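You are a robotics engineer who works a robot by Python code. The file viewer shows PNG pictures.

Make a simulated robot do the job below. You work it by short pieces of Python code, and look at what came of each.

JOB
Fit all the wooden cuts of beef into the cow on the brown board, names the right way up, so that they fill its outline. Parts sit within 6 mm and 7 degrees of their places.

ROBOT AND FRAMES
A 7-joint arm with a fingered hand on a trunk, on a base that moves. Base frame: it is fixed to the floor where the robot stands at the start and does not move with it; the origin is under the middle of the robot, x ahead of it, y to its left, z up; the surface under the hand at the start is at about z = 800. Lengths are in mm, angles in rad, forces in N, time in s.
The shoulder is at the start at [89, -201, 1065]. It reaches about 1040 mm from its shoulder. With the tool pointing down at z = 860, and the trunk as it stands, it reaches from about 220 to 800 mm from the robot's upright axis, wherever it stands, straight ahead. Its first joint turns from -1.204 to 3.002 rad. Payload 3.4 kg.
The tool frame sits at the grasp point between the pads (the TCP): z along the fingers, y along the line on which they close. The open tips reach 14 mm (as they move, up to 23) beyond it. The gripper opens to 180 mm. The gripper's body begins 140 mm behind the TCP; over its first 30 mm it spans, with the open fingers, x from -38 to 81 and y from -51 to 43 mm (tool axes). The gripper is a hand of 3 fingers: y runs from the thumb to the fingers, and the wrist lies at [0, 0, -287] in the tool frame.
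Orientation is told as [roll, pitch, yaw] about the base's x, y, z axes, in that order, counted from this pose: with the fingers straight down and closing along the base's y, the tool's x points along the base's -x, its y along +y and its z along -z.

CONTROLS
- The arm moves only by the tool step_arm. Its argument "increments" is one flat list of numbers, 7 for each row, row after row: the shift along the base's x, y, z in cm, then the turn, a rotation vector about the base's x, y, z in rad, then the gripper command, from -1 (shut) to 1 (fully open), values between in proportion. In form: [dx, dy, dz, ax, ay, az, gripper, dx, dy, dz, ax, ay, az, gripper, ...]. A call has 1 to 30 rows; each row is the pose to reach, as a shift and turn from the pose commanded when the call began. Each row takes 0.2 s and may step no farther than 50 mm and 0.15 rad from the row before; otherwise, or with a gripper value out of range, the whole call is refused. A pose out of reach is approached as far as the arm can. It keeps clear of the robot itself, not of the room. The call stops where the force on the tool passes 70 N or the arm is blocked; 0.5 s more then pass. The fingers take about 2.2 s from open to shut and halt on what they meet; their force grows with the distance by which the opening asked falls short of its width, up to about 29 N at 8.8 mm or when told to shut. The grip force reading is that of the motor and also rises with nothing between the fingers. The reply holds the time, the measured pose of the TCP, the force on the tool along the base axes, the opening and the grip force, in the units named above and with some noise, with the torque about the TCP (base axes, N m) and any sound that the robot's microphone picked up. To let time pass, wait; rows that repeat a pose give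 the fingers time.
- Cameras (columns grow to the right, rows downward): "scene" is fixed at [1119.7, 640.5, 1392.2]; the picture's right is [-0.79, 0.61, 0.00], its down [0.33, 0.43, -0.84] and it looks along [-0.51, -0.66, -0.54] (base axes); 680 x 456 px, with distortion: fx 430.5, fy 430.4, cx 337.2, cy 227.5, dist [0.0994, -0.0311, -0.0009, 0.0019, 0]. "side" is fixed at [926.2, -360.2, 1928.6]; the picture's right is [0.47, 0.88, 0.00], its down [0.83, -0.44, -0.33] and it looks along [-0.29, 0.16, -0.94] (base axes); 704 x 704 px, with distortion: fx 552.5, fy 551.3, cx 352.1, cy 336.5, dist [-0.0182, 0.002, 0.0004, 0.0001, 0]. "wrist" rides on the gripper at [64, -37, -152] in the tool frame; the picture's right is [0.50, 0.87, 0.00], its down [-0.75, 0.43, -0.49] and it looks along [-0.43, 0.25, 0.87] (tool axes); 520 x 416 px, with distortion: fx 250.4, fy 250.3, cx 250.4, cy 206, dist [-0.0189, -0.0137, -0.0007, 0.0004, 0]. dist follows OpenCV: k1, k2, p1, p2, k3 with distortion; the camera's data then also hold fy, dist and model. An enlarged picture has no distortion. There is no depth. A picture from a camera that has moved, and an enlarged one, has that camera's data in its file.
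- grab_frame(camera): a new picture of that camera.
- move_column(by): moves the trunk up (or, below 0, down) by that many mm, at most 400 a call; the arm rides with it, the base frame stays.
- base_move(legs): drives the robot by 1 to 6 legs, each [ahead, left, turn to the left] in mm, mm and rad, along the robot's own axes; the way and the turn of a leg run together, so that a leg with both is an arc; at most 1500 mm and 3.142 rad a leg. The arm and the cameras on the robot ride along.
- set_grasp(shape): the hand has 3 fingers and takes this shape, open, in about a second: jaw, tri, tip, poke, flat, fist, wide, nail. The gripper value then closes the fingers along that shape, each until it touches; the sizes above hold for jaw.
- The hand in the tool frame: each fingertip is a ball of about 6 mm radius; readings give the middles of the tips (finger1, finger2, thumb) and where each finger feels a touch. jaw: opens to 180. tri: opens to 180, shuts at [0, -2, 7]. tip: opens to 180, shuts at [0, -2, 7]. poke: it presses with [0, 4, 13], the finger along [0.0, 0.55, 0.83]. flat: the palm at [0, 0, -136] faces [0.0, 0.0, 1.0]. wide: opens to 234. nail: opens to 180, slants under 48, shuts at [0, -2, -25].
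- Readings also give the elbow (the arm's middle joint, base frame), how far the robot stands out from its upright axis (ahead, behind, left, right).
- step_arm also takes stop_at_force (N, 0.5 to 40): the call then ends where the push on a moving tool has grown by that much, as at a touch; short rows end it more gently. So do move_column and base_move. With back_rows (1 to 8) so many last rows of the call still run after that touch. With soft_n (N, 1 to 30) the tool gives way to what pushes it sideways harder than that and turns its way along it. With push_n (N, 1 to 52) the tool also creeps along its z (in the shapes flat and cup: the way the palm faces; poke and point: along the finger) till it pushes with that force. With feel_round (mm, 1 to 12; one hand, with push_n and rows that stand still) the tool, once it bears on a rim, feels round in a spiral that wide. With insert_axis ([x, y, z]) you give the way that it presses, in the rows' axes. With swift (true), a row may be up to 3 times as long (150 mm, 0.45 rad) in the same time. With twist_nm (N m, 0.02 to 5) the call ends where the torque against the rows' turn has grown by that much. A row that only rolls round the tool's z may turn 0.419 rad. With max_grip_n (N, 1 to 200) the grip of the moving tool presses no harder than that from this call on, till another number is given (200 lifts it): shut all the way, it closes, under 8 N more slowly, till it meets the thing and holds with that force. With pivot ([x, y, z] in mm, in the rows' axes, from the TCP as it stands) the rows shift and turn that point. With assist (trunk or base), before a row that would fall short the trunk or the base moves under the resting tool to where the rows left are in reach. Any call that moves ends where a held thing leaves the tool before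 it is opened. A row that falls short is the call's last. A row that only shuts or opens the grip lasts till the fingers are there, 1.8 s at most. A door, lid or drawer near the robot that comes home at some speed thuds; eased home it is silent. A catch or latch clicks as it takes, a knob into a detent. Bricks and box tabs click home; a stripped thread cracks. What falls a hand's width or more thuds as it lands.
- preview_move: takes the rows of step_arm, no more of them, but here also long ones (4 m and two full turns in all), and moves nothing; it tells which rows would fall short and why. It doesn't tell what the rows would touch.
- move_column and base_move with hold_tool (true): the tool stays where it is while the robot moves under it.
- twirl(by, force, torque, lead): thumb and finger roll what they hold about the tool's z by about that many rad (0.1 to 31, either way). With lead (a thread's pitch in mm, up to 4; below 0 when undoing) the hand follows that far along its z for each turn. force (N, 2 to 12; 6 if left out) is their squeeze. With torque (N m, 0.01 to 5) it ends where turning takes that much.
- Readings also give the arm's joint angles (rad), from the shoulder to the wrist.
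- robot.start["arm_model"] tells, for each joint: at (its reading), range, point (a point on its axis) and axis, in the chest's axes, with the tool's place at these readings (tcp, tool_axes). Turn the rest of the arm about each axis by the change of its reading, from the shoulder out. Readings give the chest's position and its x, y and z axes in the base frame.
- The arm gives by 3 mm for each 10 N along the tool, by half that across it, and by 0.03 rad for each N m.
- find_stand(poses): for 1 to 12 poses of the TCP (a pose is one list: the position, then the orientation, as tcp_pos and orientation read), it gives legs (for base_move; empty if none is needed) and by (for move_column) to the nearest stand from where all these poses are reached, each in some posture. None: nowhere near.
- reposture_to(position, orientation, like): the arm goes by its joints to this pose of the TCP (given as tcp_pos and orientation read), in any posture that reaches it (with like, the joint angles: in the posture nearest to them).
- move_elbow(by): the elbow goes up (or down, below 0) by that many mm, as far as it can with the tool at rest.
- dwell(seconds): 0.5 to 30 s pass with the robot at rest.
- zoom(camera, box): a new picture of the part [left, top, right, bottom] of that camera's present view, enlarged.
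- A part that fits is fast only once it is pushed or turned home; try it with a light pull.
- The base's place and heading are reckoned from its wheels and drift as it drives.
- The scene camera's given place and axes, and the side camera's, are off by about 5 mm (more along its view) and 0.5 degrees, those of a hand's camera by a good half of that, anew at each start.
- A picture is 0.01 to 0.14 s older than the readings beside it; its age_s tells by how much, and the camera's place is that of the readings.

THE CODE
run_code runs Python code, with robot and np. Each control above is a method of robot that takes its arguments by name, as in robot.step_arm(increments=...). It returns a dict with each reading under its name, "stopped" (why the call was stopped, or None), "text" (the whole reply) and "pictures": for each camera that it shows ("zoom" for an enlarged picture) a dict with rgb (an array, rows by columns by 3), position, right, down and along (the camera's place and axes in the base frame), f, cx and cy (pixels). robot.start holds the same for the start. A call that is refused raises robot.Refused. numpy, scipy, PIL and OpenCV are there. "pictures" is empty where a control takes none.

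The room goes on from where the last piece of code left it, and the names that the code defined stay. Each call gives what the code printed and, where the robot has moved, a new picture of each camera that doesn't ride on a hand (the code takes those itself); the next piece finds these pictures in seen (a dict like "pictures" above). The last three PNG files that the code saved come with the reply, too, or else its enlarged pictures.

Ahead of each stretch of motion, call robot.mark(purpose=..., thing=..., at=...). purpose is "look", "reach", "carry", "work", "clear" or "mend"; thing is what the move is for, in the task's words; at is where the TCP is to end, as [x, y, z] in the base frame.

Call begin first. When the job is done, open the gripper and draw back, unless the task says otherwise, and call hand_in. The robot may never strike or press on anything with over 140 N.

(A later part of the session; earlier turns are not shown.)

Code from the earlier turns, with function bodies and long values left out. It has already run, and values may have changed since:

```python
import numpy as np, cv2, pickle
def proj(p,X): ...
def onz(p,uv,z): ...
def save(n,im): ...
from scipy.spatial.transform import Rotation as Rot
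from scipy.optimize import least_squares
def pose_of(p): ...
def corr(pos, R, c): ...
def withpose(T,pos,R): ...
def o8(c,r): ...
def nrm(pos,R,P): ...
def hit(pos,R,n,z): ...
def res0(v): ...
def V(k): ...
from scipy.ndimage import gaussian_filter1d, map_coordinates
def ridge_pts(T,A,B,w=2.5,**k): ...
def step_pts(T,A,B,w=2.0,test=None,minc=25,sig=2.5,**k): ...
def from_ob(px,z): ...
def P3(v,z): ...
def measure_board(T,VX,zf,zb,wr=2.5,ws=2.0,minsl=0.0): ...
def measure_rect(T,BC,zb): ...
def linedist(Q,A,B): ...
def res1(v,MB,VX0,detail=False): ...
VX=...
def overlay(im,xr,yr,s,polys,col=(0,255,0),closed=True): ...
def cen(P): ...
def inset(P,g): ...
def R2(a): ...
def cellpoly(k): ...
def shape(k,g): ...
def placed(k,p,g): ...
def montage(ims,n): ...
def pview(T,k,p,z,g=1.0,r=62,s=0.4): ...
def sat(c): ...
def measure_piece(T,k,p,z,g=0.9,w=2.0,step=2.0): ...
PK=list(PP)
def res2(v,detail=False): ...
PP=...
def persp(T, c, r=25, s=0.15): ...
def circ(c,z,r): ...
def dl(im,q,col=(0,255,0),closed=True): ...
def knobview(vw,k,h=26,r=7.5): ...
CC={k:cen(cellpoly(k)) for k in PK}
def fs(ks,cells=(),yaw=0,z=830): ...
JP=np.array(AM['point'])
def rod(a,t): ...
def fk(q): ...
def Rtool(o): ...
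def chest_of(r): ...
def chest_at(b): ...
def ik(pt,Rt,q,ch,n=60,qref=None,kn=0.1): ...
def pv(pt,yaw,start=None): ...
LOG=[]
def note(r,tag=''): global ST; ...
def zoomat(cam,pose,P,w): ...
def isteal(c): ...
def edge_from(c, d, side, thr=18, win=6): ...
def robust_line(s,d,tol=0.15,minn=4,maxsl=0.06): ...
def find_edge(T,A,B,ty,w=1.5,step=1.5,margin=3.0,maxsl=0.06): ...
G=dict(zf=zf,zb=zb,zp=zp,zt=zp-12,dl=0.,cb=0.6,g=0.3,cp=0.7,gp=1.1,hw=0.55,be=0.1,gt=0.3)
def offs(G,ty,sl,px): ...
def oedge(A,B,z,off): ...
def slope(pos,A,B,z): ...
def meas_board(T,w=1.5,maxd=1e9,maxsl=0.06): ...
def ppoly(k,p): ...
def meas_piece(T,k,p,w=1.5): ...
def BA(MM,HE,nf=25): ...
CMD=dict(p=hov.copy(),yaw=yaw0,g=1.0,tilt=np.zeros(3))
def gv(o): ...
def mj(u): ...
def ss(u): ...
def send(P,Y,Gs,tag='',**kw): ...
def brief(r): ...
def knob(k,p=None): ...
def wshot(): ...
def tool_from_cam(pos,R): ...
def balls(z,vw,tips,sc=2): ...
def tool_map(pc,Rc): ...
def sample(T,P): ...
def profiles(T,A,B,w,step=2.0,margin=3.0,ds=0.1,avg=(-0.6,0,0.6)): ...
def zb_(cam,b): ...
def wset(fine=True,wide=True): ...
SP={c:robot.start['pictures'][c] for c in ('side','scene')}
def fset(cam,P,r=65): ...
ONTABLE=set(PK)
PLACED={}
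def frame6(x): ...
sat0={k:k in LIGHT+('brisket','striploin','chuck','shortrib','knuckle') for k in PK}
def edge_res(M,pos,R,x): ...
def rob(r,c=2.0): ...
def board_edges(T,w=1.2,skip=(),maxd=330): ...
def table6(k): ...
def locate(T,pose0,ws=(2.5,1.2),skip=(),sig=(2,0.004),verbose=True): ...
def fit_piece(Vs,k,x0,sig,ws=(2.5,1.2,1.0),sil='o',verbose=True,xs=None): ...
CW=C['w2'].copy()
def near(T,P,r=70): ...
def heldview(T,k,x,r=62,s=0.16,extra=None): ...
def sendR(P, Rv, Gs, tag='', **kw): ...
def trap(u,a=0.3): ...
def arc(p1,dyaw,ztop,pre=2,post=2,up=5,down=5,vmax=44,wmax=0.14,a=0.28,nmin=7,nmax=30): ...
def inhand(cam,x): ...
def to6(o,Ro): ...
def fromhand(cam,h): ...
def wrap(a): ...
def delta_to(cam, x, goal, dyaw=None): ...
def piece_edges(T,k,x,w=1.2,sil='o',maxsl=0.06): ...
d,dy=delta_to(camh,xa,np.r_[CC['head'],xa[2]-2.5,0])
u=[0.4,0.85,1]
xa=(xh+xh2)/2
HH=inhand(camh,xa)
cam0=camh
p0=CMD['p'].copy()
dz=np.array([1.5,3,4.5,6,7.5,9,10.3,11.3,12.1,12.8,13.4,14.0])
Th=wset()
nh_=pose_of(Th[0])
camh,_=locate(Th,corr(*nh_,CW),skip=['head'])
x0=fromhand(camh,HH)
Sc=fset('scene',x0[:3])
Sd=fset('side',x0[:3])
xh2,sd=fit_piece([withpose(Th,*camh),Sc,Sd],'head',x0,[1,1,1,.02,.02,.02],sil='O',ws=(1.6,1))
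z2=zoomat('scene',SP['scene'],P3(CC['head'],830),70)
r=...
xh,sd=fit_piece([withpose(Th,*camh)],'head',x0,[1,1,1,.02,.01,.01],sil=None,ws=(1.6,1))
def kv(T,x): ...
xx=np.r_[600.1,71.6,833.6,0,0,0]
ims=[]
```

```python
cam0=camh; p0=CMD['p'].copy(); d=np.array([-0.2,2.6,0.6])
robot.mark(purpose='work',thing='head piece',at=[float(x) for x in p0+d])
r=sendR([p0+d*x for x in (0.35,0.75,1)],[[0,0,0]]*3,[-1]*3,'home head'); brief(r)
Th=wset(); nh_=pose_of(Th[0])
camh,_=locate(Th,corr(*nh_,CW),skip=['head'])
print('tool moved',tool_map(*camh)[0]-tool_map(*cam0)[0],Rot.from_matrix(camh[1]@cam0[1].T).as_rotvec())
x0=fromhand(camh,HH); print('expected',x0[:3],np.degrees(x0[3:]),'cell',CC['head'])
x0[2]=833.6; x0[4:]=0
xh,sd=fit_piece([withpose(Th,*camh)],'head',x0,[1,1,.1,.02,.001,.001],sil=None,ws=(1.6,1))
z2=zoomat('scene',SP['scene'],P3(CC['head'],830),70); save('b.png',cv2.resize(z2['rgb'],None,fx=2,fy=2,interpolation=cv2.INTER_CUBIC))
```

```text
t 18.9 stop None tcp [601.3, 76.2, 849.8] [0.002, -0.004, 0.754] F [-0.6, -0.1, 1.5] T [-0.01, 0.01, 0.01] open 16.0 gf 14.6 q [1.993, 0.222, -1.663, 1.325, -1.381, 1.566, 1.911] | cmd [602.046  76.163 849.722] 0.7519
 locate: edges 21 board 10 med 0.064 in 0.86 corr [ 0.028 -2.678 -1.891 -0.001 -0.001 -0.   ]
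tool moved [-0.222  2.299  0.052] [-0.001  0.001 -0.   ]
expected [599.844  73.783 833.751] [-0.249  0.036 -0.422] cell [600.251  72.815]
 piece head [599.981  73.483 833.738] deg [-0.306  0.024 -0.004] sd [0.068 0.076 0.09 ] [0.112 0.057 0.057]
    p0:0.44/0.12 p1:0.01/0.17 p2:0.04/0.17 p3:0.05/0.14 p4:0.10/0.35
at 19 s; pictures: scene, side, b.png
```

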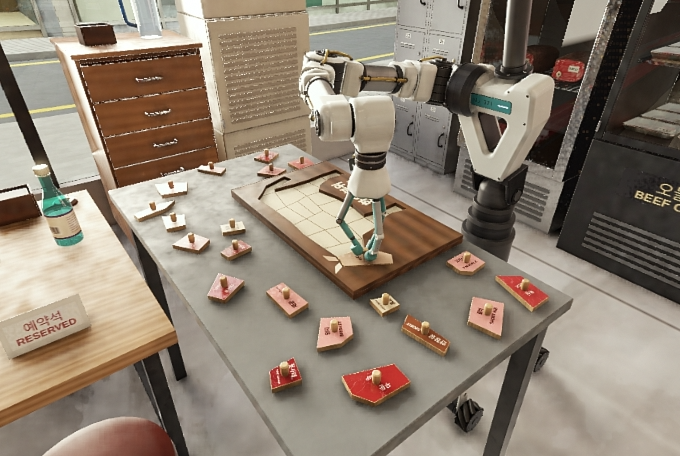

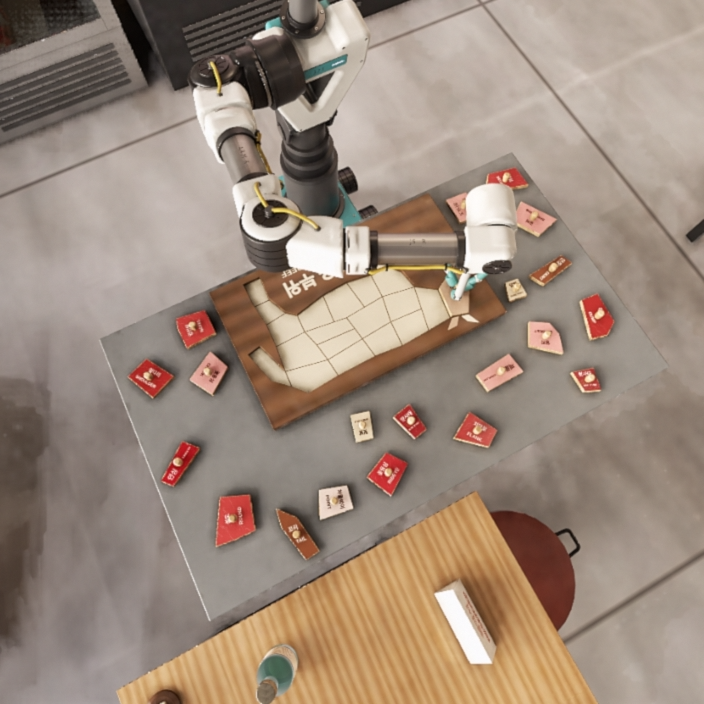

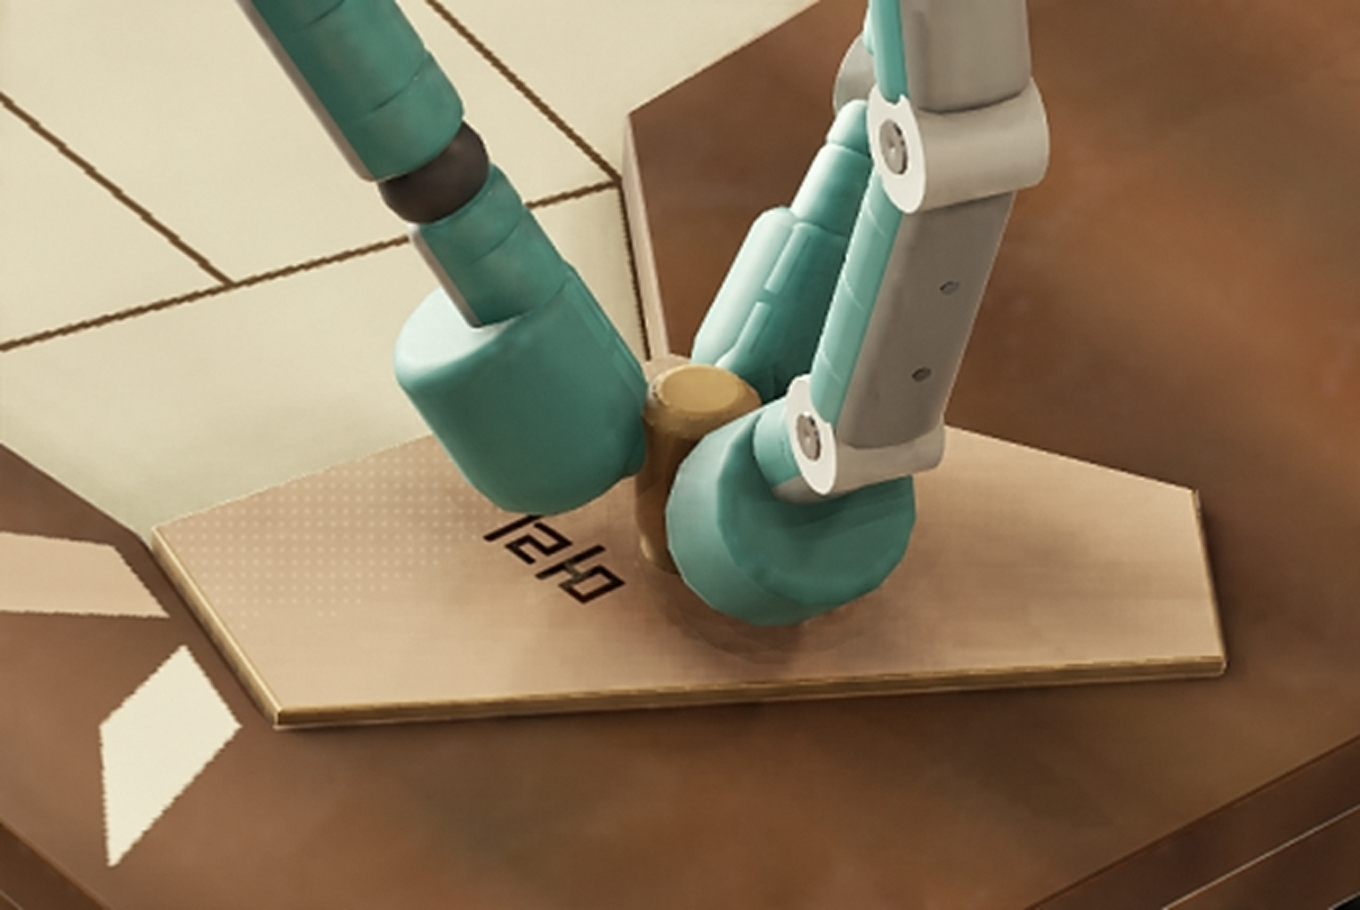

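```python
ZS=833.6; OFFS=[]
def logoff(cam,tag):
    tm,Rm=tool_map(*cam); OFFS.append((tag,CMD['p'].copy(),CMD['yaw'],tm,Rot.from_matrix(Rm@CMD['R'].T).as_rotvec(),np.array(ST['joint angles'])))
    print(' ',tag,'tool-cmd',tm-CMD['p'],OFFS[-1][4]*1000)
logoff(camh,'head home')
PLACED['head']=np.r_[599.95,73.6,ZS,np.radians(-0.28),0,0]
BASE=dict(th=0.0,t=np.array([-3.2,0.3,3.4]))   # map = Rz(th) robot + t
def m2r(p): return rod([0,0,1],-BASE['th'])@(np.asarray(p,float)-BASE['t'])
def r2m(p): return rod([0,0,1],BASE['th'])@np.asarray(p,float)+BASE['t']
def v2r(v): return rod([0,0,1],-BASE['th'])@np.asarray(v,float)
def campred(n):
    pos,R=corr(*n,CW); Rz=rod([0,0,1],BASE['th']); return Rz@(pos+BASE.get('c',np.zeros(3)))+BASE['t']-np.array([-3.2,0.3,3.4]),Rz@R
def q7at(pm,yaw):
    q0=np.array([2.0,0.7,-1.65,1.4,-1.43,1.6,0.]); ch=chest_of(ST); p=m2r(pm); d=p[:2]-(ch[0]+ch[1]@JP[1])[:2]
    y0=2.2+np.arctan2(d[1],d[0]); q,e,el=ik(p,Rtool([0,0,y0]),q0,ch,n=60)
    return q[6]+y0-yaw,q,e
def plan_yaw(k,ok=None,lim=2.6):
    a,qa_,ea=q7at(P3(PP[k],838),0); b,qb_,eb=q7at(P3(CC[k],860),0); best=None
    for rot in (-PP[k][2],-PP[k][2]+2*np.pi,-PP[k][2]-2*np.pi):
        if abs(rot)>3.45: continue
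        for y in np.r_[CMD['yaw'],np.arange(-4,9,0.02)]:
            if abs(a-y)>lim or abs(b-y-rot)>lim or (ok and not ok(y+rot+BASE['th'])): continue
            c=abs(y-CMD['yaw'])+abs(rot)
            if best is None or c<best[0]: best=(c,y,rot)
    print('plan',k,'yaw',round(best[1],2),'rot',round(best[2],2),'q7',round(a-best[1],2),round(b-best[1]-best[2],2),'q4',round(qa_[3],2),round(qb_[3],2),'q2',round(qa_[1],2),round(qb_[1],2),'err',round(ea,1),round(eb,1))
    return best[1],best[2]
def preview(P,Y,Gs):
    rows=[float(v) for p,y,g in zip(P,Y,Gs) for v in [*((p-CMD['p'])/10),0,0,y,g]]
    t=robot.preview_move(increments=rows)['text']
    if not t.startswith('every'): raise RuntimeError(t)
def zrot(Y): return [[0,0,y] for y in Y]
NAME=dict(hindshank='hind shank',foreshank='fore shank',hindfoot='hind foot',forefoot='fore foot',shortrib='short rib')
def nm(k): return NAME.get(k,k)+' piece'
def fl(p): return [float(x) for x in p]
JOB={}
def release(k,o=26):
    robot.mark(purpose='clear',thing=nm(k),at=fl(CMD['p']))
    r=sendR([CMD['p'].copy()],[[0,0,0]],[gv(o)],'release '+k); print('released',r['opening'],r['contact_force'])
def reach(k,ok=None,prev=None,yaw=None):
    y,rot=plan_yaw(k,ok) if yaw is None else yaw; JOB.clear(); JOB.update(k=k,rot=rot)
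    tgt=m2r(P3(PP[k],G['zp']+21.5)); ztop=m2r([0,0,897])[2]
    P,Y=arc(tgt,y-CMD['yaw'],ztop,pre=2,post=3,up=4,down=6,nmin=6)
    g0=gv(26); Gs=[g0+(gv(32)-g0)*ss((i-3)/4) for i in range(len(P))]
    preview(P,Y,Gs)
    if prev: release(prev)
    robot.mark(purpose='reach',thing=nm(k),at=fl(tgt))
    r=sendR(P,zrot(Y),Gs,'reach '+k); brief(r)
    if r['stopped']: raise RuntimeError(r['text'])
    if prev: check_placed(prev)
    look_piece(k)
def look_piece(k):
    T=wset(fine=False); n=pose_of(T[0]); cam,_=locate(T,campred(n),ws=(3.5,2,1.2),sig=(3,0.005)); logoff(cam,'pre '+k)
    x,sd=fit_piece([withpose(T,*cam)],k,table6(k),[1,1,.1,.02,.001,.001],ws=(1.5,))
    tm,Rm=tool_map(*cam); d=np.r_[x[:2]-(tm+Rm@np.array([-0.2,-0.4,0]))[:2],G['zp']+21.3-tm[2]]; print('  centring shift',d)
    JOB.update(cam=cam,d=d,x=x); save('a.png',cv2.resize(wshot()['rgb'],None,fx=1.5,fy=1.5))
def check_placed(k,show=True):
    x0=PLACED[k].copy(); Vs=[fset('side',x0[:3],r=55),fset('scene',x0[:3],r=55)]
    try:
        x,sd=fit_piece(Vs,k,x0,[1,1,.05,.03,.001,.001],sil=None,ws=(2.0,1.2)); print('  after release, from its place:',x[:2]-CC[k],np.degrees(x[3]))
        if sd[:2].max()<0.25: PLACED[k]=x
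    except Exception as e: print('no fit',e)
    if show: save('b.png',np.hstack([heldview(T,k,PLACED[k],s=0.2) for T in Vs]))
reach('forefoot',prev='head')
```

```text
head home tool-cmd [-3.542 -1.634  4.693] [ 4.995 -1.133  0.823]
plan forefoot yaw 0.75 rot 3.27 q7 1.72 -0.96 q4 0.75 2.16 q2 -0.16 0.64 err 0.0 0.0
released 25.9 [-0.1, -0.2, 1.3]
t 24.0 stop None tcp [656.4, 192.1, 835.8] [0.003, -0.004, 0.754] F [0.8, 0.0, -0.7] T [0.03, 0.0, -0.02] open 32.9 gf 0.1 q [1.944, -0.159, -1.682, 0.757, -1.379, 1.576, 1.726] | cmd [657.092 193.16  834.713] 0.7519
 piece head [599.95  73.6  833.6 ] deg [-0.28  0.    0.  ] sd [1.   1.   0.05] [1.719 0.057 0.057]
  after release, from its place: [-0.301  0.785] -0.28
 locate: edges 15 board 3 med 0.184 in 0.67 corr [ 0.261 -2.857 -1.312 -0.003  0.001 -0.011]
  pre forefoot tool-cmd [-3.907  0.803  4.301] [ 9.252 -5.883 11.432]
 piece forefoot [653.858 193.501 816.593] deg [172.779  -0.001   0.001] sd [0.201 0.991 0.099] [0.717 0.057 0.057]
    o0:-0.16/-0.04 o2:-0.08/-0.02
  centring shift [ 0.253 -0.311 -1.101]
at 24 s; pictures: scene, side, b.png, a.png
```

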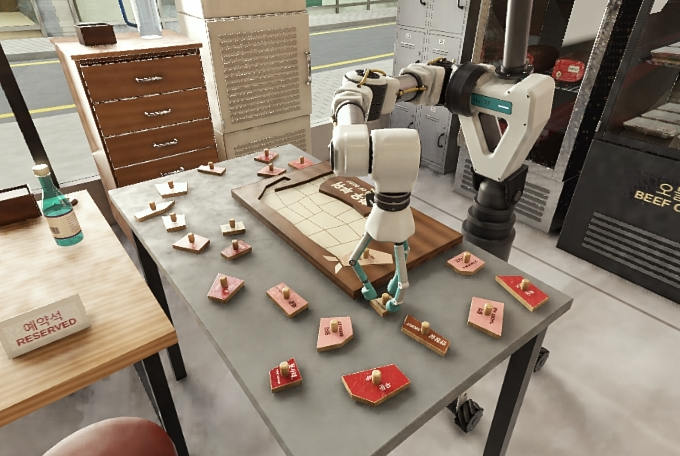

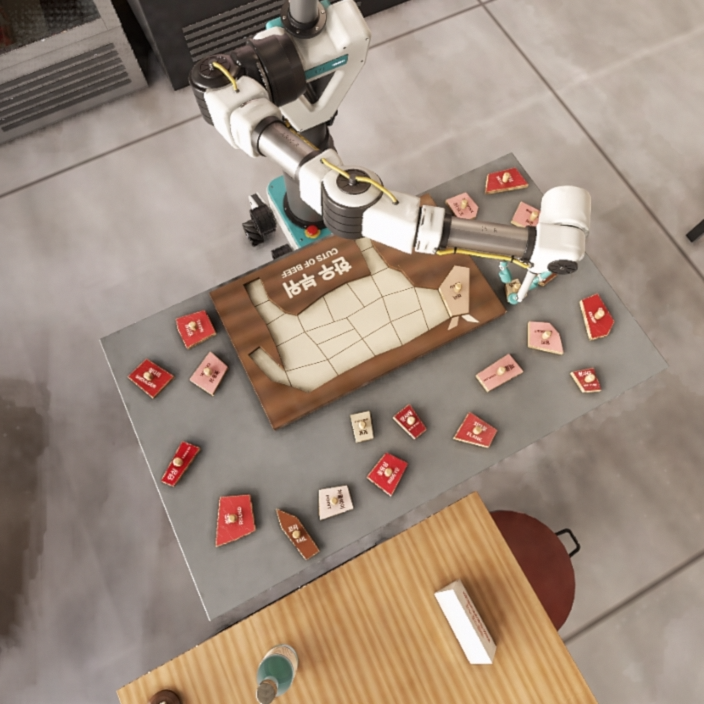

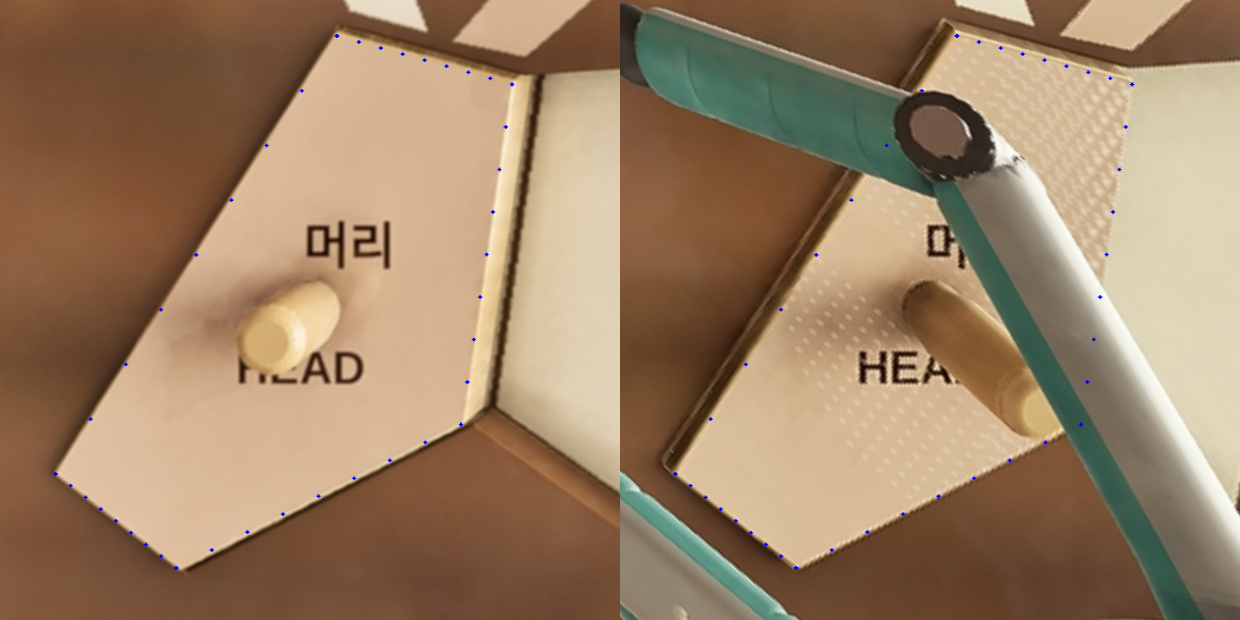

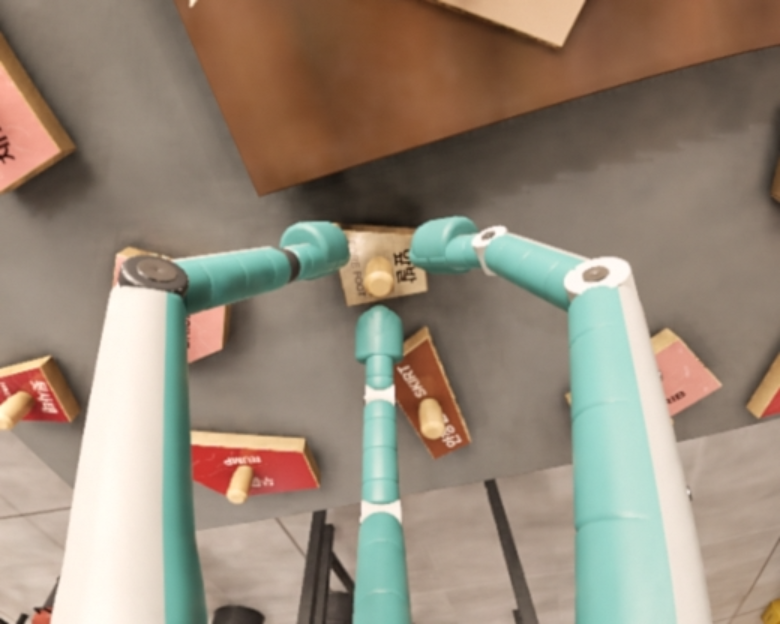

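```python
def grip():
    k=JOB['k']; d=v2r(JOB['d']); 
    if np.linalg.norm(d[:2])<0.8: d[:2]=0
    if abs(d[2])<0.8: d[2]=0
    p0=CMD['p'].copy()
    robot.mark(purpose='reach',thing=nm(k),at=fl(p0+d))
    r=sendR([p0+d*x for x in (0.6,1,1)],[[0,0,0]]*3,[gv(26),gv(18),-1.0],'grip '+k,max_grip_n=15); brief(r); print('  touch',r.get('touch'))
    JOB['dg']=rod([0,0,1],BASE['th'])@d
    measure_grip()
def measure_grip():
    k=JOB['k']; T=wset(); cam0=JOB['cam']; JOB['Tg']=T
    cam,_=locate(T,(cam0[0]+JOB['dg'],cam0[1]),skip=[k],ws=(1.8,1.2),sig=(1,0.002)); logoff(cam,'grip '+k)
    x0=table6(k); x0[:2]=(tool_map(*cam)[0]+tool_map(*cam)[1]@np.array([-0.2,-0.4,0]))[:2]; x0[2]+=0.5
    Vs=[withpose(T,*cam),fset('scene',x0[:3],r=55),fset('side',x0[:3],r=55)]
    x,sd=fit_piece(Vs,k,x0,[1,1,.5,.06,.012,.012],ws=(3,1.6,1.0))
    JOB.update(camg=cam,xg=x,H=inhand(cam,x),Vg=Vs,sdg=sd); tm,Rm=tool_map(*cam); print('  piece in tool',Rm.T@(x[:3]-tm),'turned by',np.degrees(wrap(x[3]-PP[k][2])))
    r_=max(np.linalg.norm(cellpoly(k)-CC[k],axis=1))+5
    save('a.png',np.hstack([heldview(T_,k,x,r=r_,s=r_/300) for T_ in Vs]))
grip()
```

```text
t 25.5 stop None tcp [656.8, 192.4, 834.1] [0.003, -0.004, 0.754] F [-0.4, 0.2, 0.7] T [-0.02, 0.0, 0.06] open 20.6 gf 14.0 q [1.943, -0.159, -1.682, 0.757, -1.381, 1.574, 1.726] | cmd [657.092 193.16  833.611] 0.7519
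  touch [[5.5, 3.2, 5.8], [-5.8, 2.1, 4.6], [-0.2, -9.1, 4.9]]
 locate: edges 19 board 3 med 0.095 in 0.79 corr [-0.583 -0.595 -1.172  0.007 -0.     0.007]
  grip forefoot tool-cmd [-4.049 -1.452  4.481] [ 3.165 -0.342  5.17 ]
 piece forefoot [655.037 191.391 817.191] deg [174.672  -0.021  -0.05 ] sd [0.316 0.995 0.498] [1.203 0.687 0.687]
    o2:-0.03/0.05 p2:-0.03/0.04
  piece in tool [-1.182 -1.643 20.901] turned by 2.0428639496788943
at 26 s; pictures: scene, side, a.png
```

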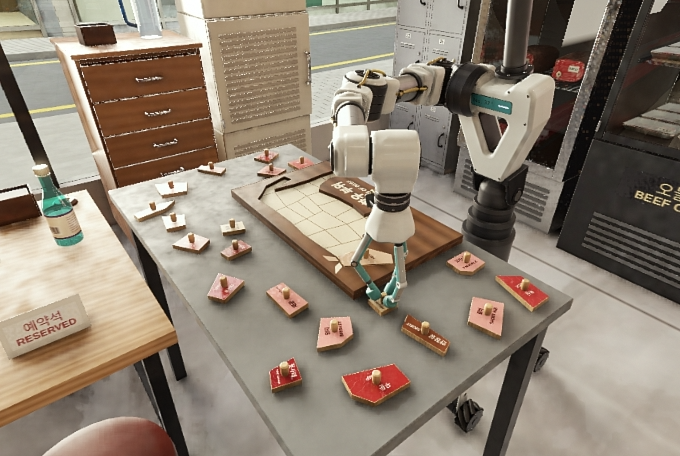

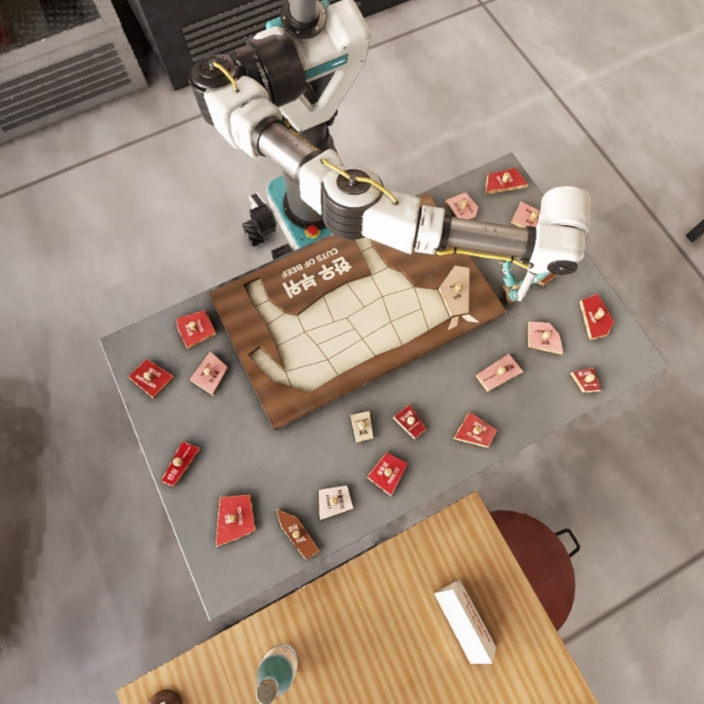

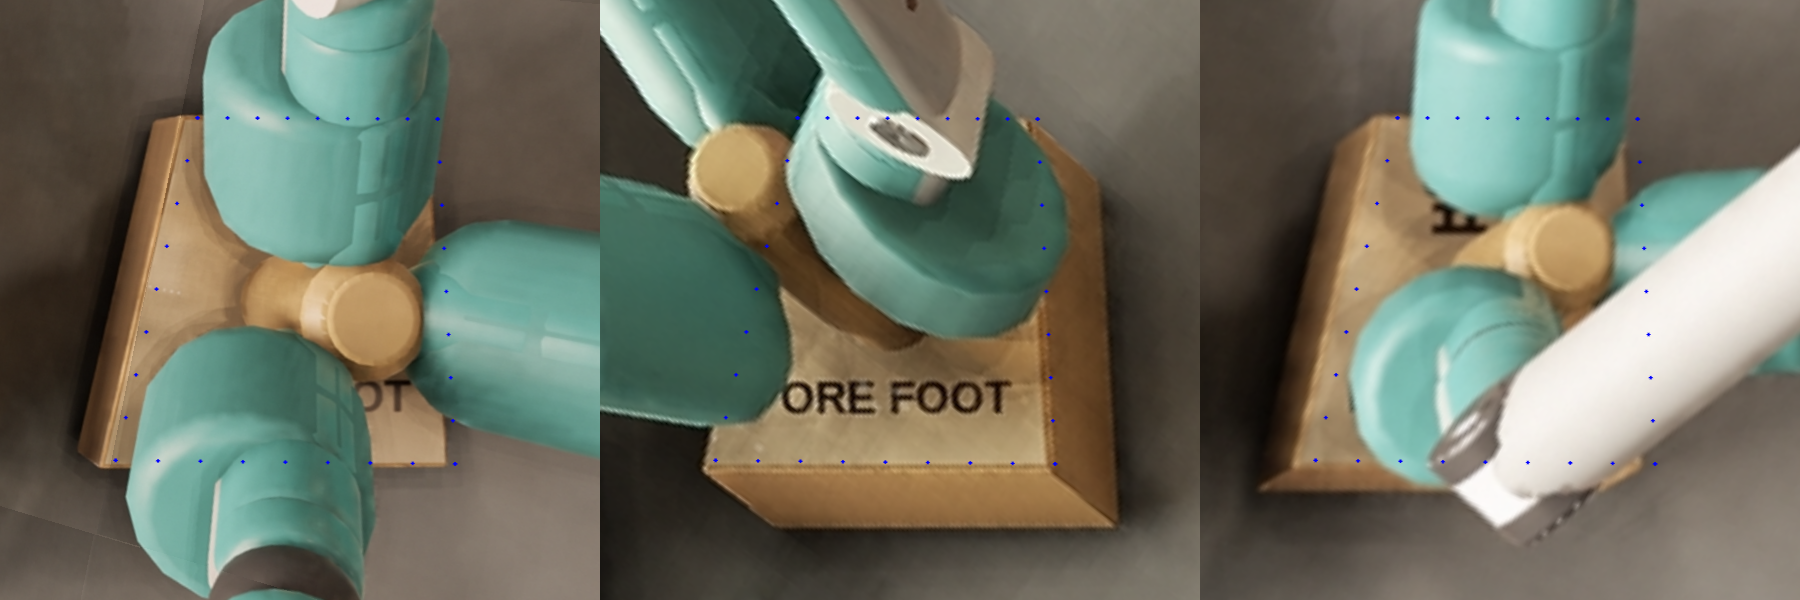

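```python
from scipy.ndimage import gaussian_filter, binary_dilation
def ortho_obj(T,x,r,s,z=0.):
    o,Ro=frame6(x); pos,R=pose_of(T[0]); Tl=withpose(T,Ro.T@(pos-o),Ro.T@R); g=np.arange(-r,r,s)
    P=np.stack(list(np.meshgrid(g,g,indexing='ij'))+[np.full((len(g),len(g)),z)],-1)
    return sample(Tl,P.reshape(-1,3)).reshape(len(g),len(g),3),Tl[0]['position']
def coarse(Vs,k,x,rng_=3.0,arng=6.0):
    S=inset(cellpoly(k),0.85)-CC[k]; r=np.linalg.norm(S,axis=1).max()+rng_+12; s=0.2
    sh=np.arange(-rng_,rng_+.01,0.2); an=np.radians(np.arange(-arng,arng+.01,0.5)); sc=np.zeros((len(an),len(sh),len(sh)))
    for vi,T in enumerate(Vs):
        I,pl=ortho_obj(T,x,r,s); bad=binary_dilation(np.isnan(I[...,0])|isteal(np.nan_to_num(I)),iterations=5); I=np.nan_to_num(I)
        gx=gaussian_filter(I,(1.7,1.7,0),order=(1,0,0)); gy=gaussian_filter(I,(1.7,1.7,0),order=(0,1,0))
        for i in range(len(S)):
            A,B=S[i],S[(i+1)%len(S)]; L=np.linalg.norm(B-A); t=(B-A)/L; n=np.array([-t[1],t[0]])
            gn=np.linalg.norm(gx*n[0]+gy*n[1],axis=2); gt=np.linalg.norm(gx*t[0]+gy*t[1],axis=2); E=np.where(bad,0,np.sqrt(np.clip(gn-2*gt-0.5,0,12)))
            Q=A+np.arange(1,L-1,1.0)[:,None]*t; sets=[(Q,1.0)]
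            if slope(pl,A,B,0)>0.12: sets.append((pl[:2]+(Q+0.2*n-pl[:2])*pl[2]/(pl[2]+10.8),0.5))
            for Q,wt in sets:
                for ai,a in enumerate(an):
                    q=(Q@R2(a).T+r)/s; ii=np.clip(np.round(q[:,0,None]+sh/s).astype(int),0,E.shape[0]-1); jj=np.clip(np.round(q[:,1,None]+sh/s).astype(int),0,E.shape[1]-1)
                    sc[ai]+=wt*(1.5 if vi==0 else 1)*E[ii[:,:,None],jj[:,None,:]].sum(0)
    ai,i,j=np.unravel_index(sc.argmax(),sc.shape); x=x.copy(); x[:2]+=R2(x[3])@[sh[i],sh[j]]; x[3]+=an[ai]
    return x
def piece_pts(T,k,x,w=0.8,sil='o',step=0.7):
    o,Ro=frame6(x); pos,R=pose_of(T[0]); pl,Rl=Ro.T@(pos-o),Ro.T@R; Tl=withpose(T,pl,Rl); S=cellpoly(k)-CC[k]; M=[]; light=sat0[k]
    for i in range(len(S)):
        A,B=S[i],S[(i+1)%len(S)]; sl=slope(pl,A,B,0); L=np.linalg.norm(B-A); t=(B-A)/L
        Tn=near(Tl,P3((A+B)/2,0),L/2+5)
        if not Tn: continue
        mid=P3((A+B)/2,0); u=proj(Tn[0],np.array([mid,mid+np.r_[t,0],mid+[-t[1],t[0],0]])); tt=(u[1]-u[0])/np.linalg.norm(u[1]-u[0]); px=1/abs(tt[0]*(u[2]-u[0])[1]-tt[1]*(u[2]-u[0])[0])
        if px>0.6: continue
        for ty in ([sil,'p'] if sl<-0.02 and sil else ['p']):
            if ty=='p' and light and ((sl<-0.25 and sil) or px>0.33): continue
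            if ty=='p' and px>0.45: continue
            off=offs(G,ty,sl,px); a,b=oedge(A,B,0,off)
            P0,n,d,I=profiles(Tn,a,b,max(w,4*px),step=step,margin=2.2,ds=max(0.05,px/2.5),avg=(-0.4,0,0.4)); Sx=[];Dd=[]
            for p,c in zip(P0,I):
                if np.isnan(c).any() or isteal(c).any(): continue
                e=edge_from(c,d,1,thr=14) if ty=='p' else edge_from(c,d,-1,thr=18)
                if e is not None: Sx.append((p-a)[:2]@t); Dd.append(e)
            f=robust_line(Sx,Dd,tol=max(0.1,0.4*px),minn=4,maxsl=0.05)
            if f is None: continue
            Q=a+f[0][:,None]*np.r_[t,0]+f[1][:,None]*n
            M.append(dict(n=nrm(pl,Rl,Q),cnt=f[2],px=px,sl=sl,ty=ty,A=A,B=B,i=i,k=k,off=off,sg=np.hypot(0.05,0.3*px)*np.sqrt(1+10/f[2])*(1.6 if light and ty=='p' else 1)))
    return M
def fit_piece2(Vs,k,x0,sig,sil='O',search=(2.5,5),ws=(1.0,0.8),verbose=True):
    x0=np.array(x0,float); x=coarse(Vs,k,x0,*search) if search else x0.copy(); sig=np.array(sig,float)
    if verbose and search: print('  coarse moved',x[:2]-x0[:2],round(np.degrees(x[3]-x0[3]),2))
    for w in ws:
        sets=[(piece_pts(T,k,x,w,sil),pose_of(T[0])) for T in Vs]; sets=[s for s in sets if s[0]]
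        def f(x): return np.concatenate([rob((edge_res(M,*ps,x)/np.array([m['sg'] for m in M])[:,None]).ravel()) for M,ps in sets]+[(x-x0)/sig])
        s=least_squares(f,x,x_scale=[1,1,1,.02,.02,.02]); x=s.x
    sd=np.sqrt(np.diag(np.linalg.inv(s.jac.T@s.jac)))
    if verbose:
        print(' piece',k,x[:3],'deg',np.degrees(x[3:]),'sd',sd[:3],np.degrees(sd[3:]))
        for M,ps in sets: print('   ',' '.join('%s%d(%d):%.2f/%.2f'%(m['ty'],m['i'],m['cnt'],*r) for m,r in zip(M,edge_res(M,*ps,x))))
    return x,sd
def show_held(Vs,k,x,name='a.png'):
    r_=max(np.linalg.norm(cellpoly(k)-CC[k],axis=1))+5
    save(name,np.hstack([heldview(T_,k,x,r=r_,s=r_/300)[:598,:598] for T_ in Vs]))
k='forefoot'; Vs=JOB['Vg']; x0=JOB['xg']
print(tool_map(*JOB['camg'])[0],JOB['cam'][0]+JOB['dg']-JOB['camg'][0])
x1,sd=fit_piece2(Vs[1:],k,x0,[2,2,.5,.06,.01,.01])
x2,sd=fit_piece2(Vs[:1],k,x0,[2,2,.5,.06,.01,.01])
x,sd=fit_piece2(Vs,k,x0,[2,2,.5,.06,.01,.01]); show_held(Vs,k,x)
```

```text
[653.043 191.707 838.092] [-0.246  1.222 -0.715]
  coarse moved [-0.04  -1.503] 0.5
 piece forefoot [654.331 190.295 817.167] deg [178.914  -0.039  -0.116] sd [0.231 0.3   0.495] [0.568 0.572 0.571]
    O0(4):0.07/-0.06 O1(9):-0.03/0.02
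  coarse moved [-0.257 -1.683] 1.0
 piece forefoot [655.103 189.921 817.314] deg [175.22   -0.006   0.423] sd [0.121 0.167 0.416] [0.229 0.43  0.465]
    O1(13):0.07/-0.04 O2(13):-0.03/0.08 p2(12):-0.10/-0.00 p3(49):0.04/0.00
  coarse moved [-0.257 -1.683] 1.0
 piece forefoot [655.101 189.87  817.397] deg [175.326  -0.008   0.407] sd [0.068 0.074 0.118] [0.184 0.304 0.342]
    O1(13):0.10/-0.08 O2(13):-0.01/0.05 p2(12):-0.08/-0.02 p3(49):0.05/-0.03
    O3(9):-0.03/0.05
    O1(9):-0.71/0.80
at 26 s; pictures: a.png
```

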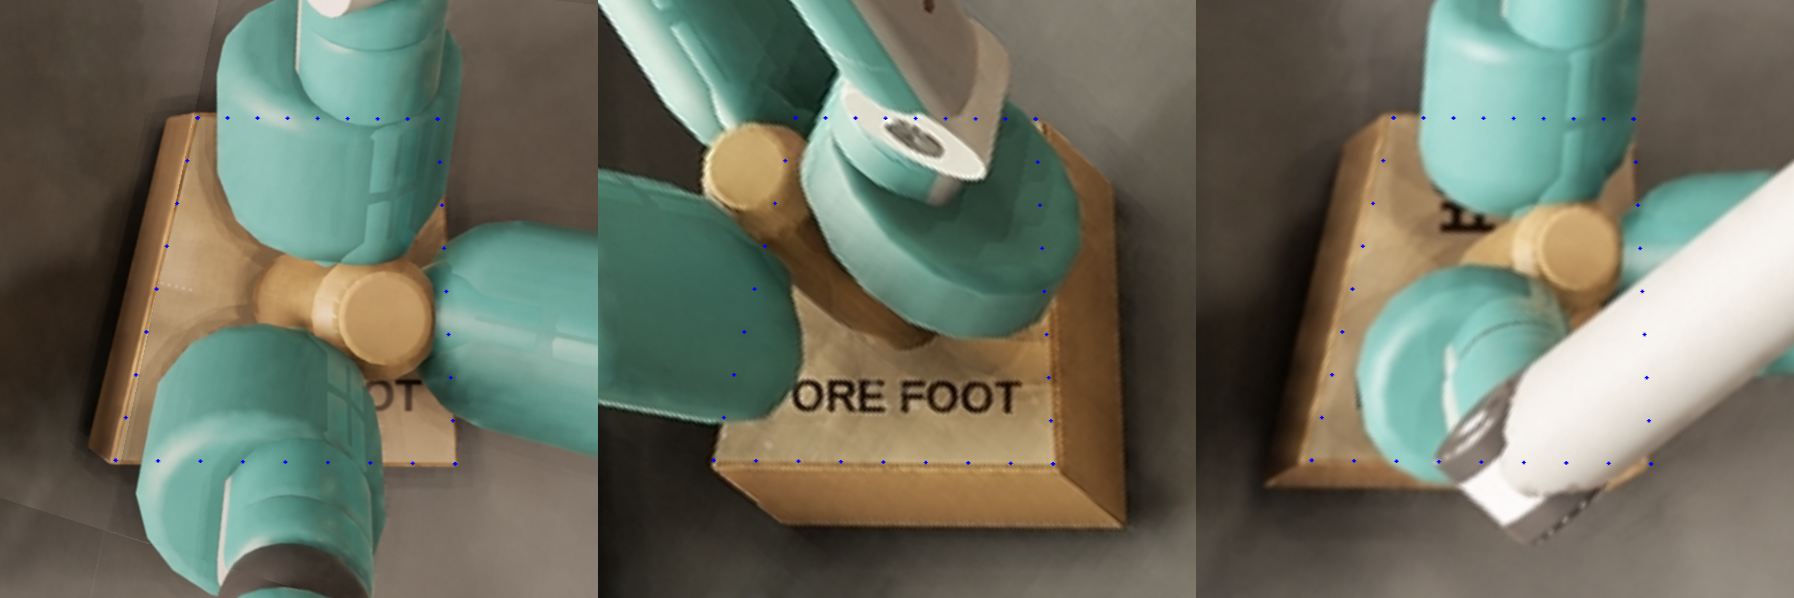

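```python
JOB.update(xg=x,H=inhand(JOB['camg'],x))
BASE['t']=np.array([-3.2,0.3,3.4])
GOAL={k:np.r_[CC[k],0.] for k in PK}
def offpred(pm,yaw):
    return np.array([-3.4,-0.5,3.8])
ZH=849.5
def carry():
    k=JOB['k']; x=JOB['xg']; cam=JOB['camg']; g=GOAL[k]
    dy=JOB['rot']+wrap(g[2]-x[3]-JOB['rot'])
    d,dy=delta_to(cam,x,np.r_[g[:2],ZH,g[2]],dy); tm=tool_map(*cam)[0]+d
    tgt=rod([0,0,1],-BASE['th'])@(tm-offpred(tm,CMD['yaw']+dy))
    ztop=tgt[2]+(34 if len(PLACED)>1 else 26)
    P,Y=arc(tgt,dy,ztop,pre=2,post=3,up=5,down=6); Gs=[-1]*len(P)
    preview(P,Y,Gs)
    robot.mark(purpose='carry',thing=nm(k),at=fl(tgt-[0,0,ZH-ZS]))
    r=sendR(P,zrot(Y),Gs,'carry '+k); brief(r); ONTABLE.discard(k)
    if r['stopped']: raise RuntimeError(r['text'])
    JOB['cam']=None; measure_held('hover')
def measure_held(tag,dm=None,search=(2.0,3),sil='O',sig=None):
    k=JOB['k']; T=wset(); n=pose_of(T[0])
    if dm is None: cam,_=locate(T,campred(n),skip=[k],ws=(4,2,1.2),sig=(3,0.005))
    else: cam,_=locate(T,(JOB['cam'][0]+dm,JOB['cam'][1]),skip=[k],ws=(2,1.2),sig=(2,0.004))
    logoff(cam,tag+' '+k)
    x0=fromhand(cam,JOB['H']); print('  expected',x0[:3],np.degrees(x0[3:]))
    Vs=[withpose(T,*cam),fset('scene',x0[:3],r=50),fset('side',x0[:3],r=50)]
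    x,sd=fit_piece2(Vs,k,x0,sig or [.6,.6,.4,.015,.01,.01],search=search,sil=sil)
    JOB.update(cam=cam,x=x,H=inhand(cam,x),Vs=Vs,sd=sd); g=GOAL[k]
    print('  ERR',(x[:3]+frame6(x)[1]@[0,0,-8])[:2]-g[:2],'deg',round(np.degrees(wrap(x[3]-g[2])),2),'top',round(x[2],2))
    show_held(Vs,k,x)
carry()
```

```text
t 31.9 stop None tcp [399.1, -47.4, 866.5] [-0.001, -0.004, -2.307] F [1.0, 0.0, 0.5] T [-0.03, -0.04, 0.03] open 20.6 gf 15.0 q [1.876, 0.607, -1.396, 2.135, -1.401, 1.728, -0.86] | cmd [399.31  -47.415 866.395] 3.9751
 locate: edges 28 board 28 med 0.05 in 0.95 corr [-3.157  0.19  -0.54   0.003 -0.    -0.001]
  hover forefoot tool-cmd [-1.533 -1.42   3.87 ] [-1.781  2.418  0.564]
  expected [395.535 -47.133 849.577] [-0.264  0.12  -0.271]
  coarse moved [0.401 0.198] 0.0
 piece forefoot [395.379 -46.978 849.492] deg [-0.262  0.028 -0.545] sd [0.074 0.108 0.178] [0.205 0.536 0.453]
    O1(12):0.02/0.01 O2(14):0.03/0.08 p2(14):-0.03/0.03
    O2(10):-0.44/-0.48 O3(12):0.04/0.07
  ERR [ 1.689 -0.728] deg -0.26 top 849.49
at 32 s; pictures: scene, side, a.png
```

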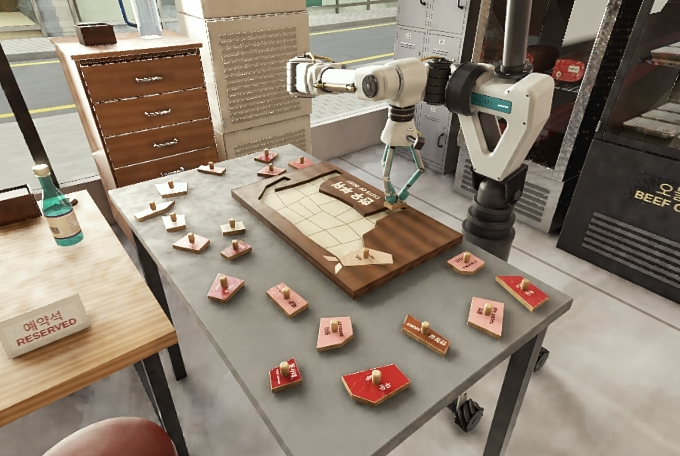

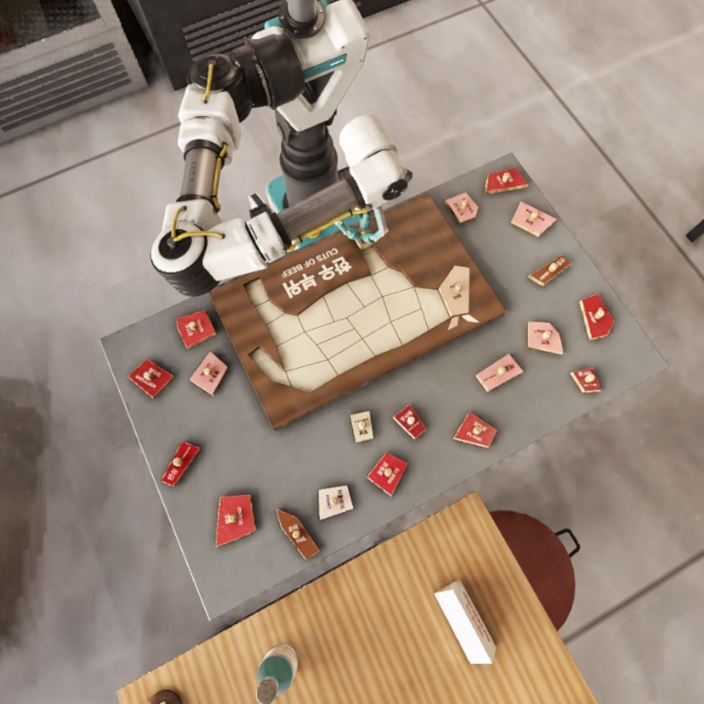

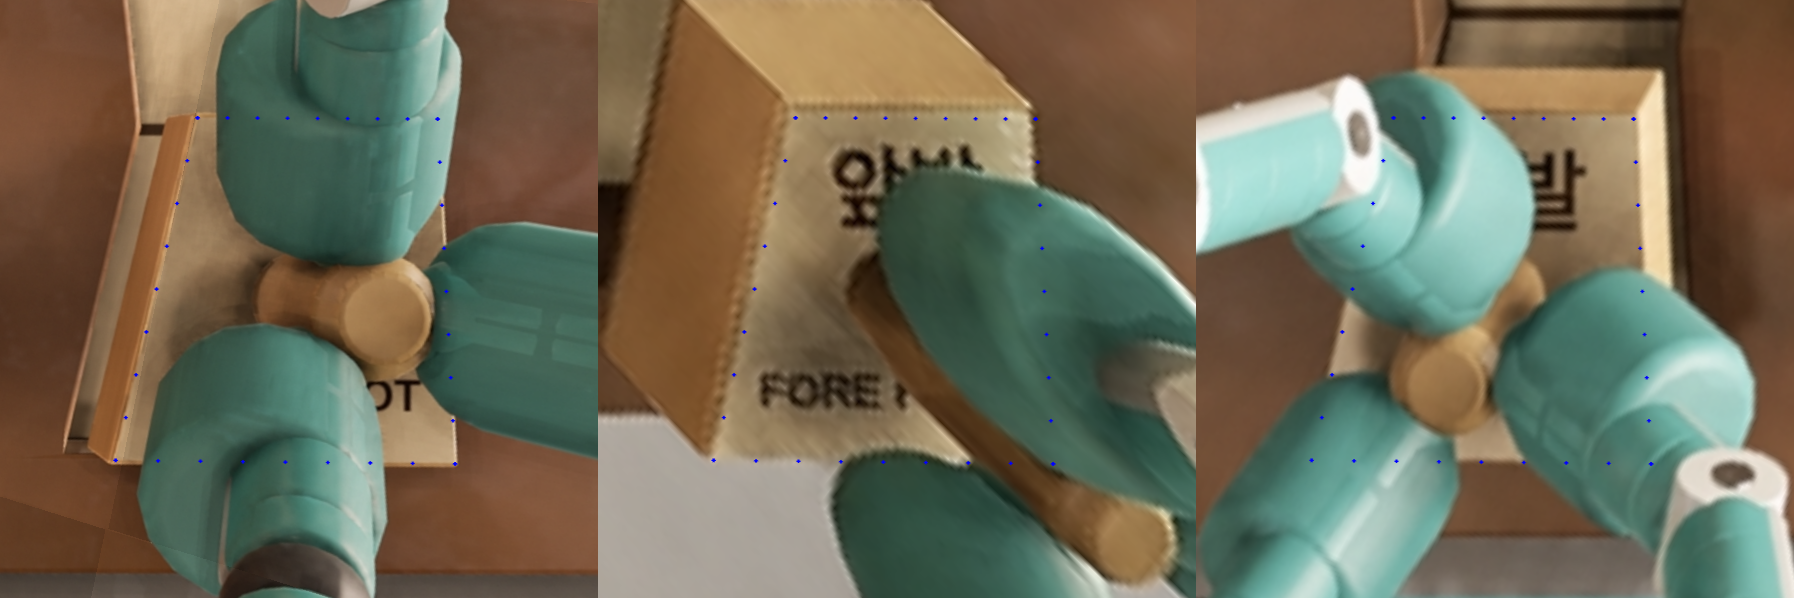

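```python
def piece_pts(T,k,x,w=0.8,sil='o',step=0.7):
    o,Ro=frame6(x); pos,R=pose_of(T[0]); pl,Rl=Ro.T@(pos-o),Ro.T@R; Tl=withpose(T,pl,Rl); S=cellpoly(k)-CC[k]; M=[]; light=sat0[k]
    for i in range(len(S)):
        A,B=S[i],S[(i+1)%len(S)]; sl=slope(pl,A,B,0); L=np.linalg.norm(B-A); t=(B-A)/L
        Tn=near(Tl,P3((A+B)/2,0),L/2+5)
        if not Tn: continue
        mid=P3((A+B)/2,0); u=proj(Tn[0],np.array([mid,mid+np.r_[t,0],mid+[-t[1],t[0],0]])); tt=(u[1]-u[0])/np.linalg.norm(u[1]-u[0]); px=1/abs(tt[0]*(u[2]-u[0])[1]-tt[1]*(u[2]-u[0])[0])
        if px>1.0: continue
        tys=[sil] if sl<-0.02 and sil else []
        if px<(0.22 if light else 0.45):
            if not(light and sl<-0.25 and sil): tys.append('p')
        elif sl>0.15 or not sil: tys.append('e')
        for ty in tys:
            off=offs(G,ty,sl,px) if ty!='e' else (-0.8 if light else -1.1)
            a,b=oedge(A,B,0,off); ds=max(0.05,px/2.5)
            P0,n,d,I=profiles(Tn,a,b,max(w,4*px),step=step,margin=2.2,ds=ds,avg=(-0.4,0,0.4) if px<0.25 else (-1,-0.5,0,0.5,1)); Sx=[];Dd=[]
            for p,c in zip(P0,I):
                if np.isnan(c).any() or isteal(c).any(): continue
                if ty=='e':
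                    g=np.linalg.norm(gaussian_filter1d(c,2.0,axis=0,order=1,mode='nearest'),axis=1); j=g.argmax(); e=None
                    if 1<j<len(g)-2 and g[j]>2.5: e=d[j]+ds*0.5*(g[j-1]-g[j+1])/(g[j-1]-2*g[j]+g[j+1])
                else: e=edge_from(c,d,1,thr=14) if ty=='p' else edge_from(c,d,-1,thr=18)
                if e is not None: Sx.append((p-a)[:2]@t); Dd.append(e)
            f=robust_line(Sx,Dd,tol=max(0.1,0.45*px),minn=5,maxsl=0.05)
            if f is None: continue
            Q=a+f[0][:,None]*np.r_[t,0]+f[1][:,None]*n
            sg=np.hypot(0.05,0.3*px)*np.sqrt(1+10/f[2])*(1.6 if light and ty=='p' else 1)
            if ty=='e': sg=np.hypot(sg,0.3 if light else 0.1)
            M.append(dict(n=nrm(pl,Rl,Q),cnt=f[2],px=px,sl=sl,ty=ty,A=A,B=B,i=i,k=k,off=off,sg=sg))
    return M
def fit_piece2(Vs,k,x0,sig,sil='O',search=(2.5,5),ws=(0.9,0.8),verbose=True):
    x0=np.array(x0,float); x=coarse(Vs,k,x0,*search) if search else x0.copy(); sig=np.array(sig,float); nb=len(Vs)
    xs=[coarse([T],k,x,1.4,0) if search else x for T in Vs]
    if verbose and search: print('  coarse moved',[np.round(y[:2]-x0[:2],1) for y in xs],round(np.degrees(x[3]-x0[3]),2))
    b=np.zeros(nb)
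    for w in ws:
        sets=[(piece_pts(T,k,y,w,sil),pose_of(T[0]),i) for i,(T,y) in enumerate(zip(Vs,xs))]; sets=[s for s in sets if s[0]]
        def f(v,c=1): return np.concatenate([rob(((edge_res(M,*ps,v[:6])-v[6+i])/np.array([m['sg'] for m in M])[:,None]).ravel(),2*c) for M,ps,i in sets]+[(v[:6]-x0)/sig,v[6:]/0.12])
        xsz=[1,1,1,.02,.02,.02]+[.2]*nb
        v=least_squares(f,np.r_[x,b],args=(4,),x_scale=xsz).x
        s=least_squares(f,v,x_scale=xsz); x,b=s.x[:6],s.x[6:]; xs=[x]*nb
    sd=np.sqrt(np.diag(np.linalg.inv(s.jac.T@s.jac)))[:6]
    if verbose:
        print(' piece',k,x[:3],'deg',np.degrees(x[3:]),'sd',sd[:3],np.degrees(sd[3:]),'bias',b)
        for M,ps,i in sets: print('   ',i,' '.join('%s%d(%d):%.2f/%.2f'%(m['ty'],m['i'],m['cnt'],*r) for m,r in zip(M,edge_res(M,*ps,x)-b[i])))
    return x,sd
Vs=JOB['Vs']
x,sd=fit_piece2(Vs,k,JOB['x'],[.6,.6,.8,.015,.01,.01],search=(1.0,2)); show_held(Vs,k,x)
```

```text
coarse moved [array([-0.2,  0.2]), array([0.6, 0.2]), array([ 0.6, -0.2])] 0.0
 piece forefoot [395.608 -46.99  849.11 ] deg [-0.442  0.267  0.109] sd [0.084 0.089 0.108] [0.186 0.325 0.296] bias [ 0.222  0.042 -0.011]
    0 O1(13):0.04/-0.03 O2(14):0.01/0.13 p2(14):-0.04/0.09
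    1 e0(30):0.46/0.43 O1(10):0.05/0.01 O2(20):0.41/-0.24 e3(58):-0.20/-0.34
    2 e0(14):0.39/0.37 e1(25):-0.07/-0.12 O2(10):-0.11/-0.17 O3(13):0.01/0.07
at 32 s; pictures: a.png
```

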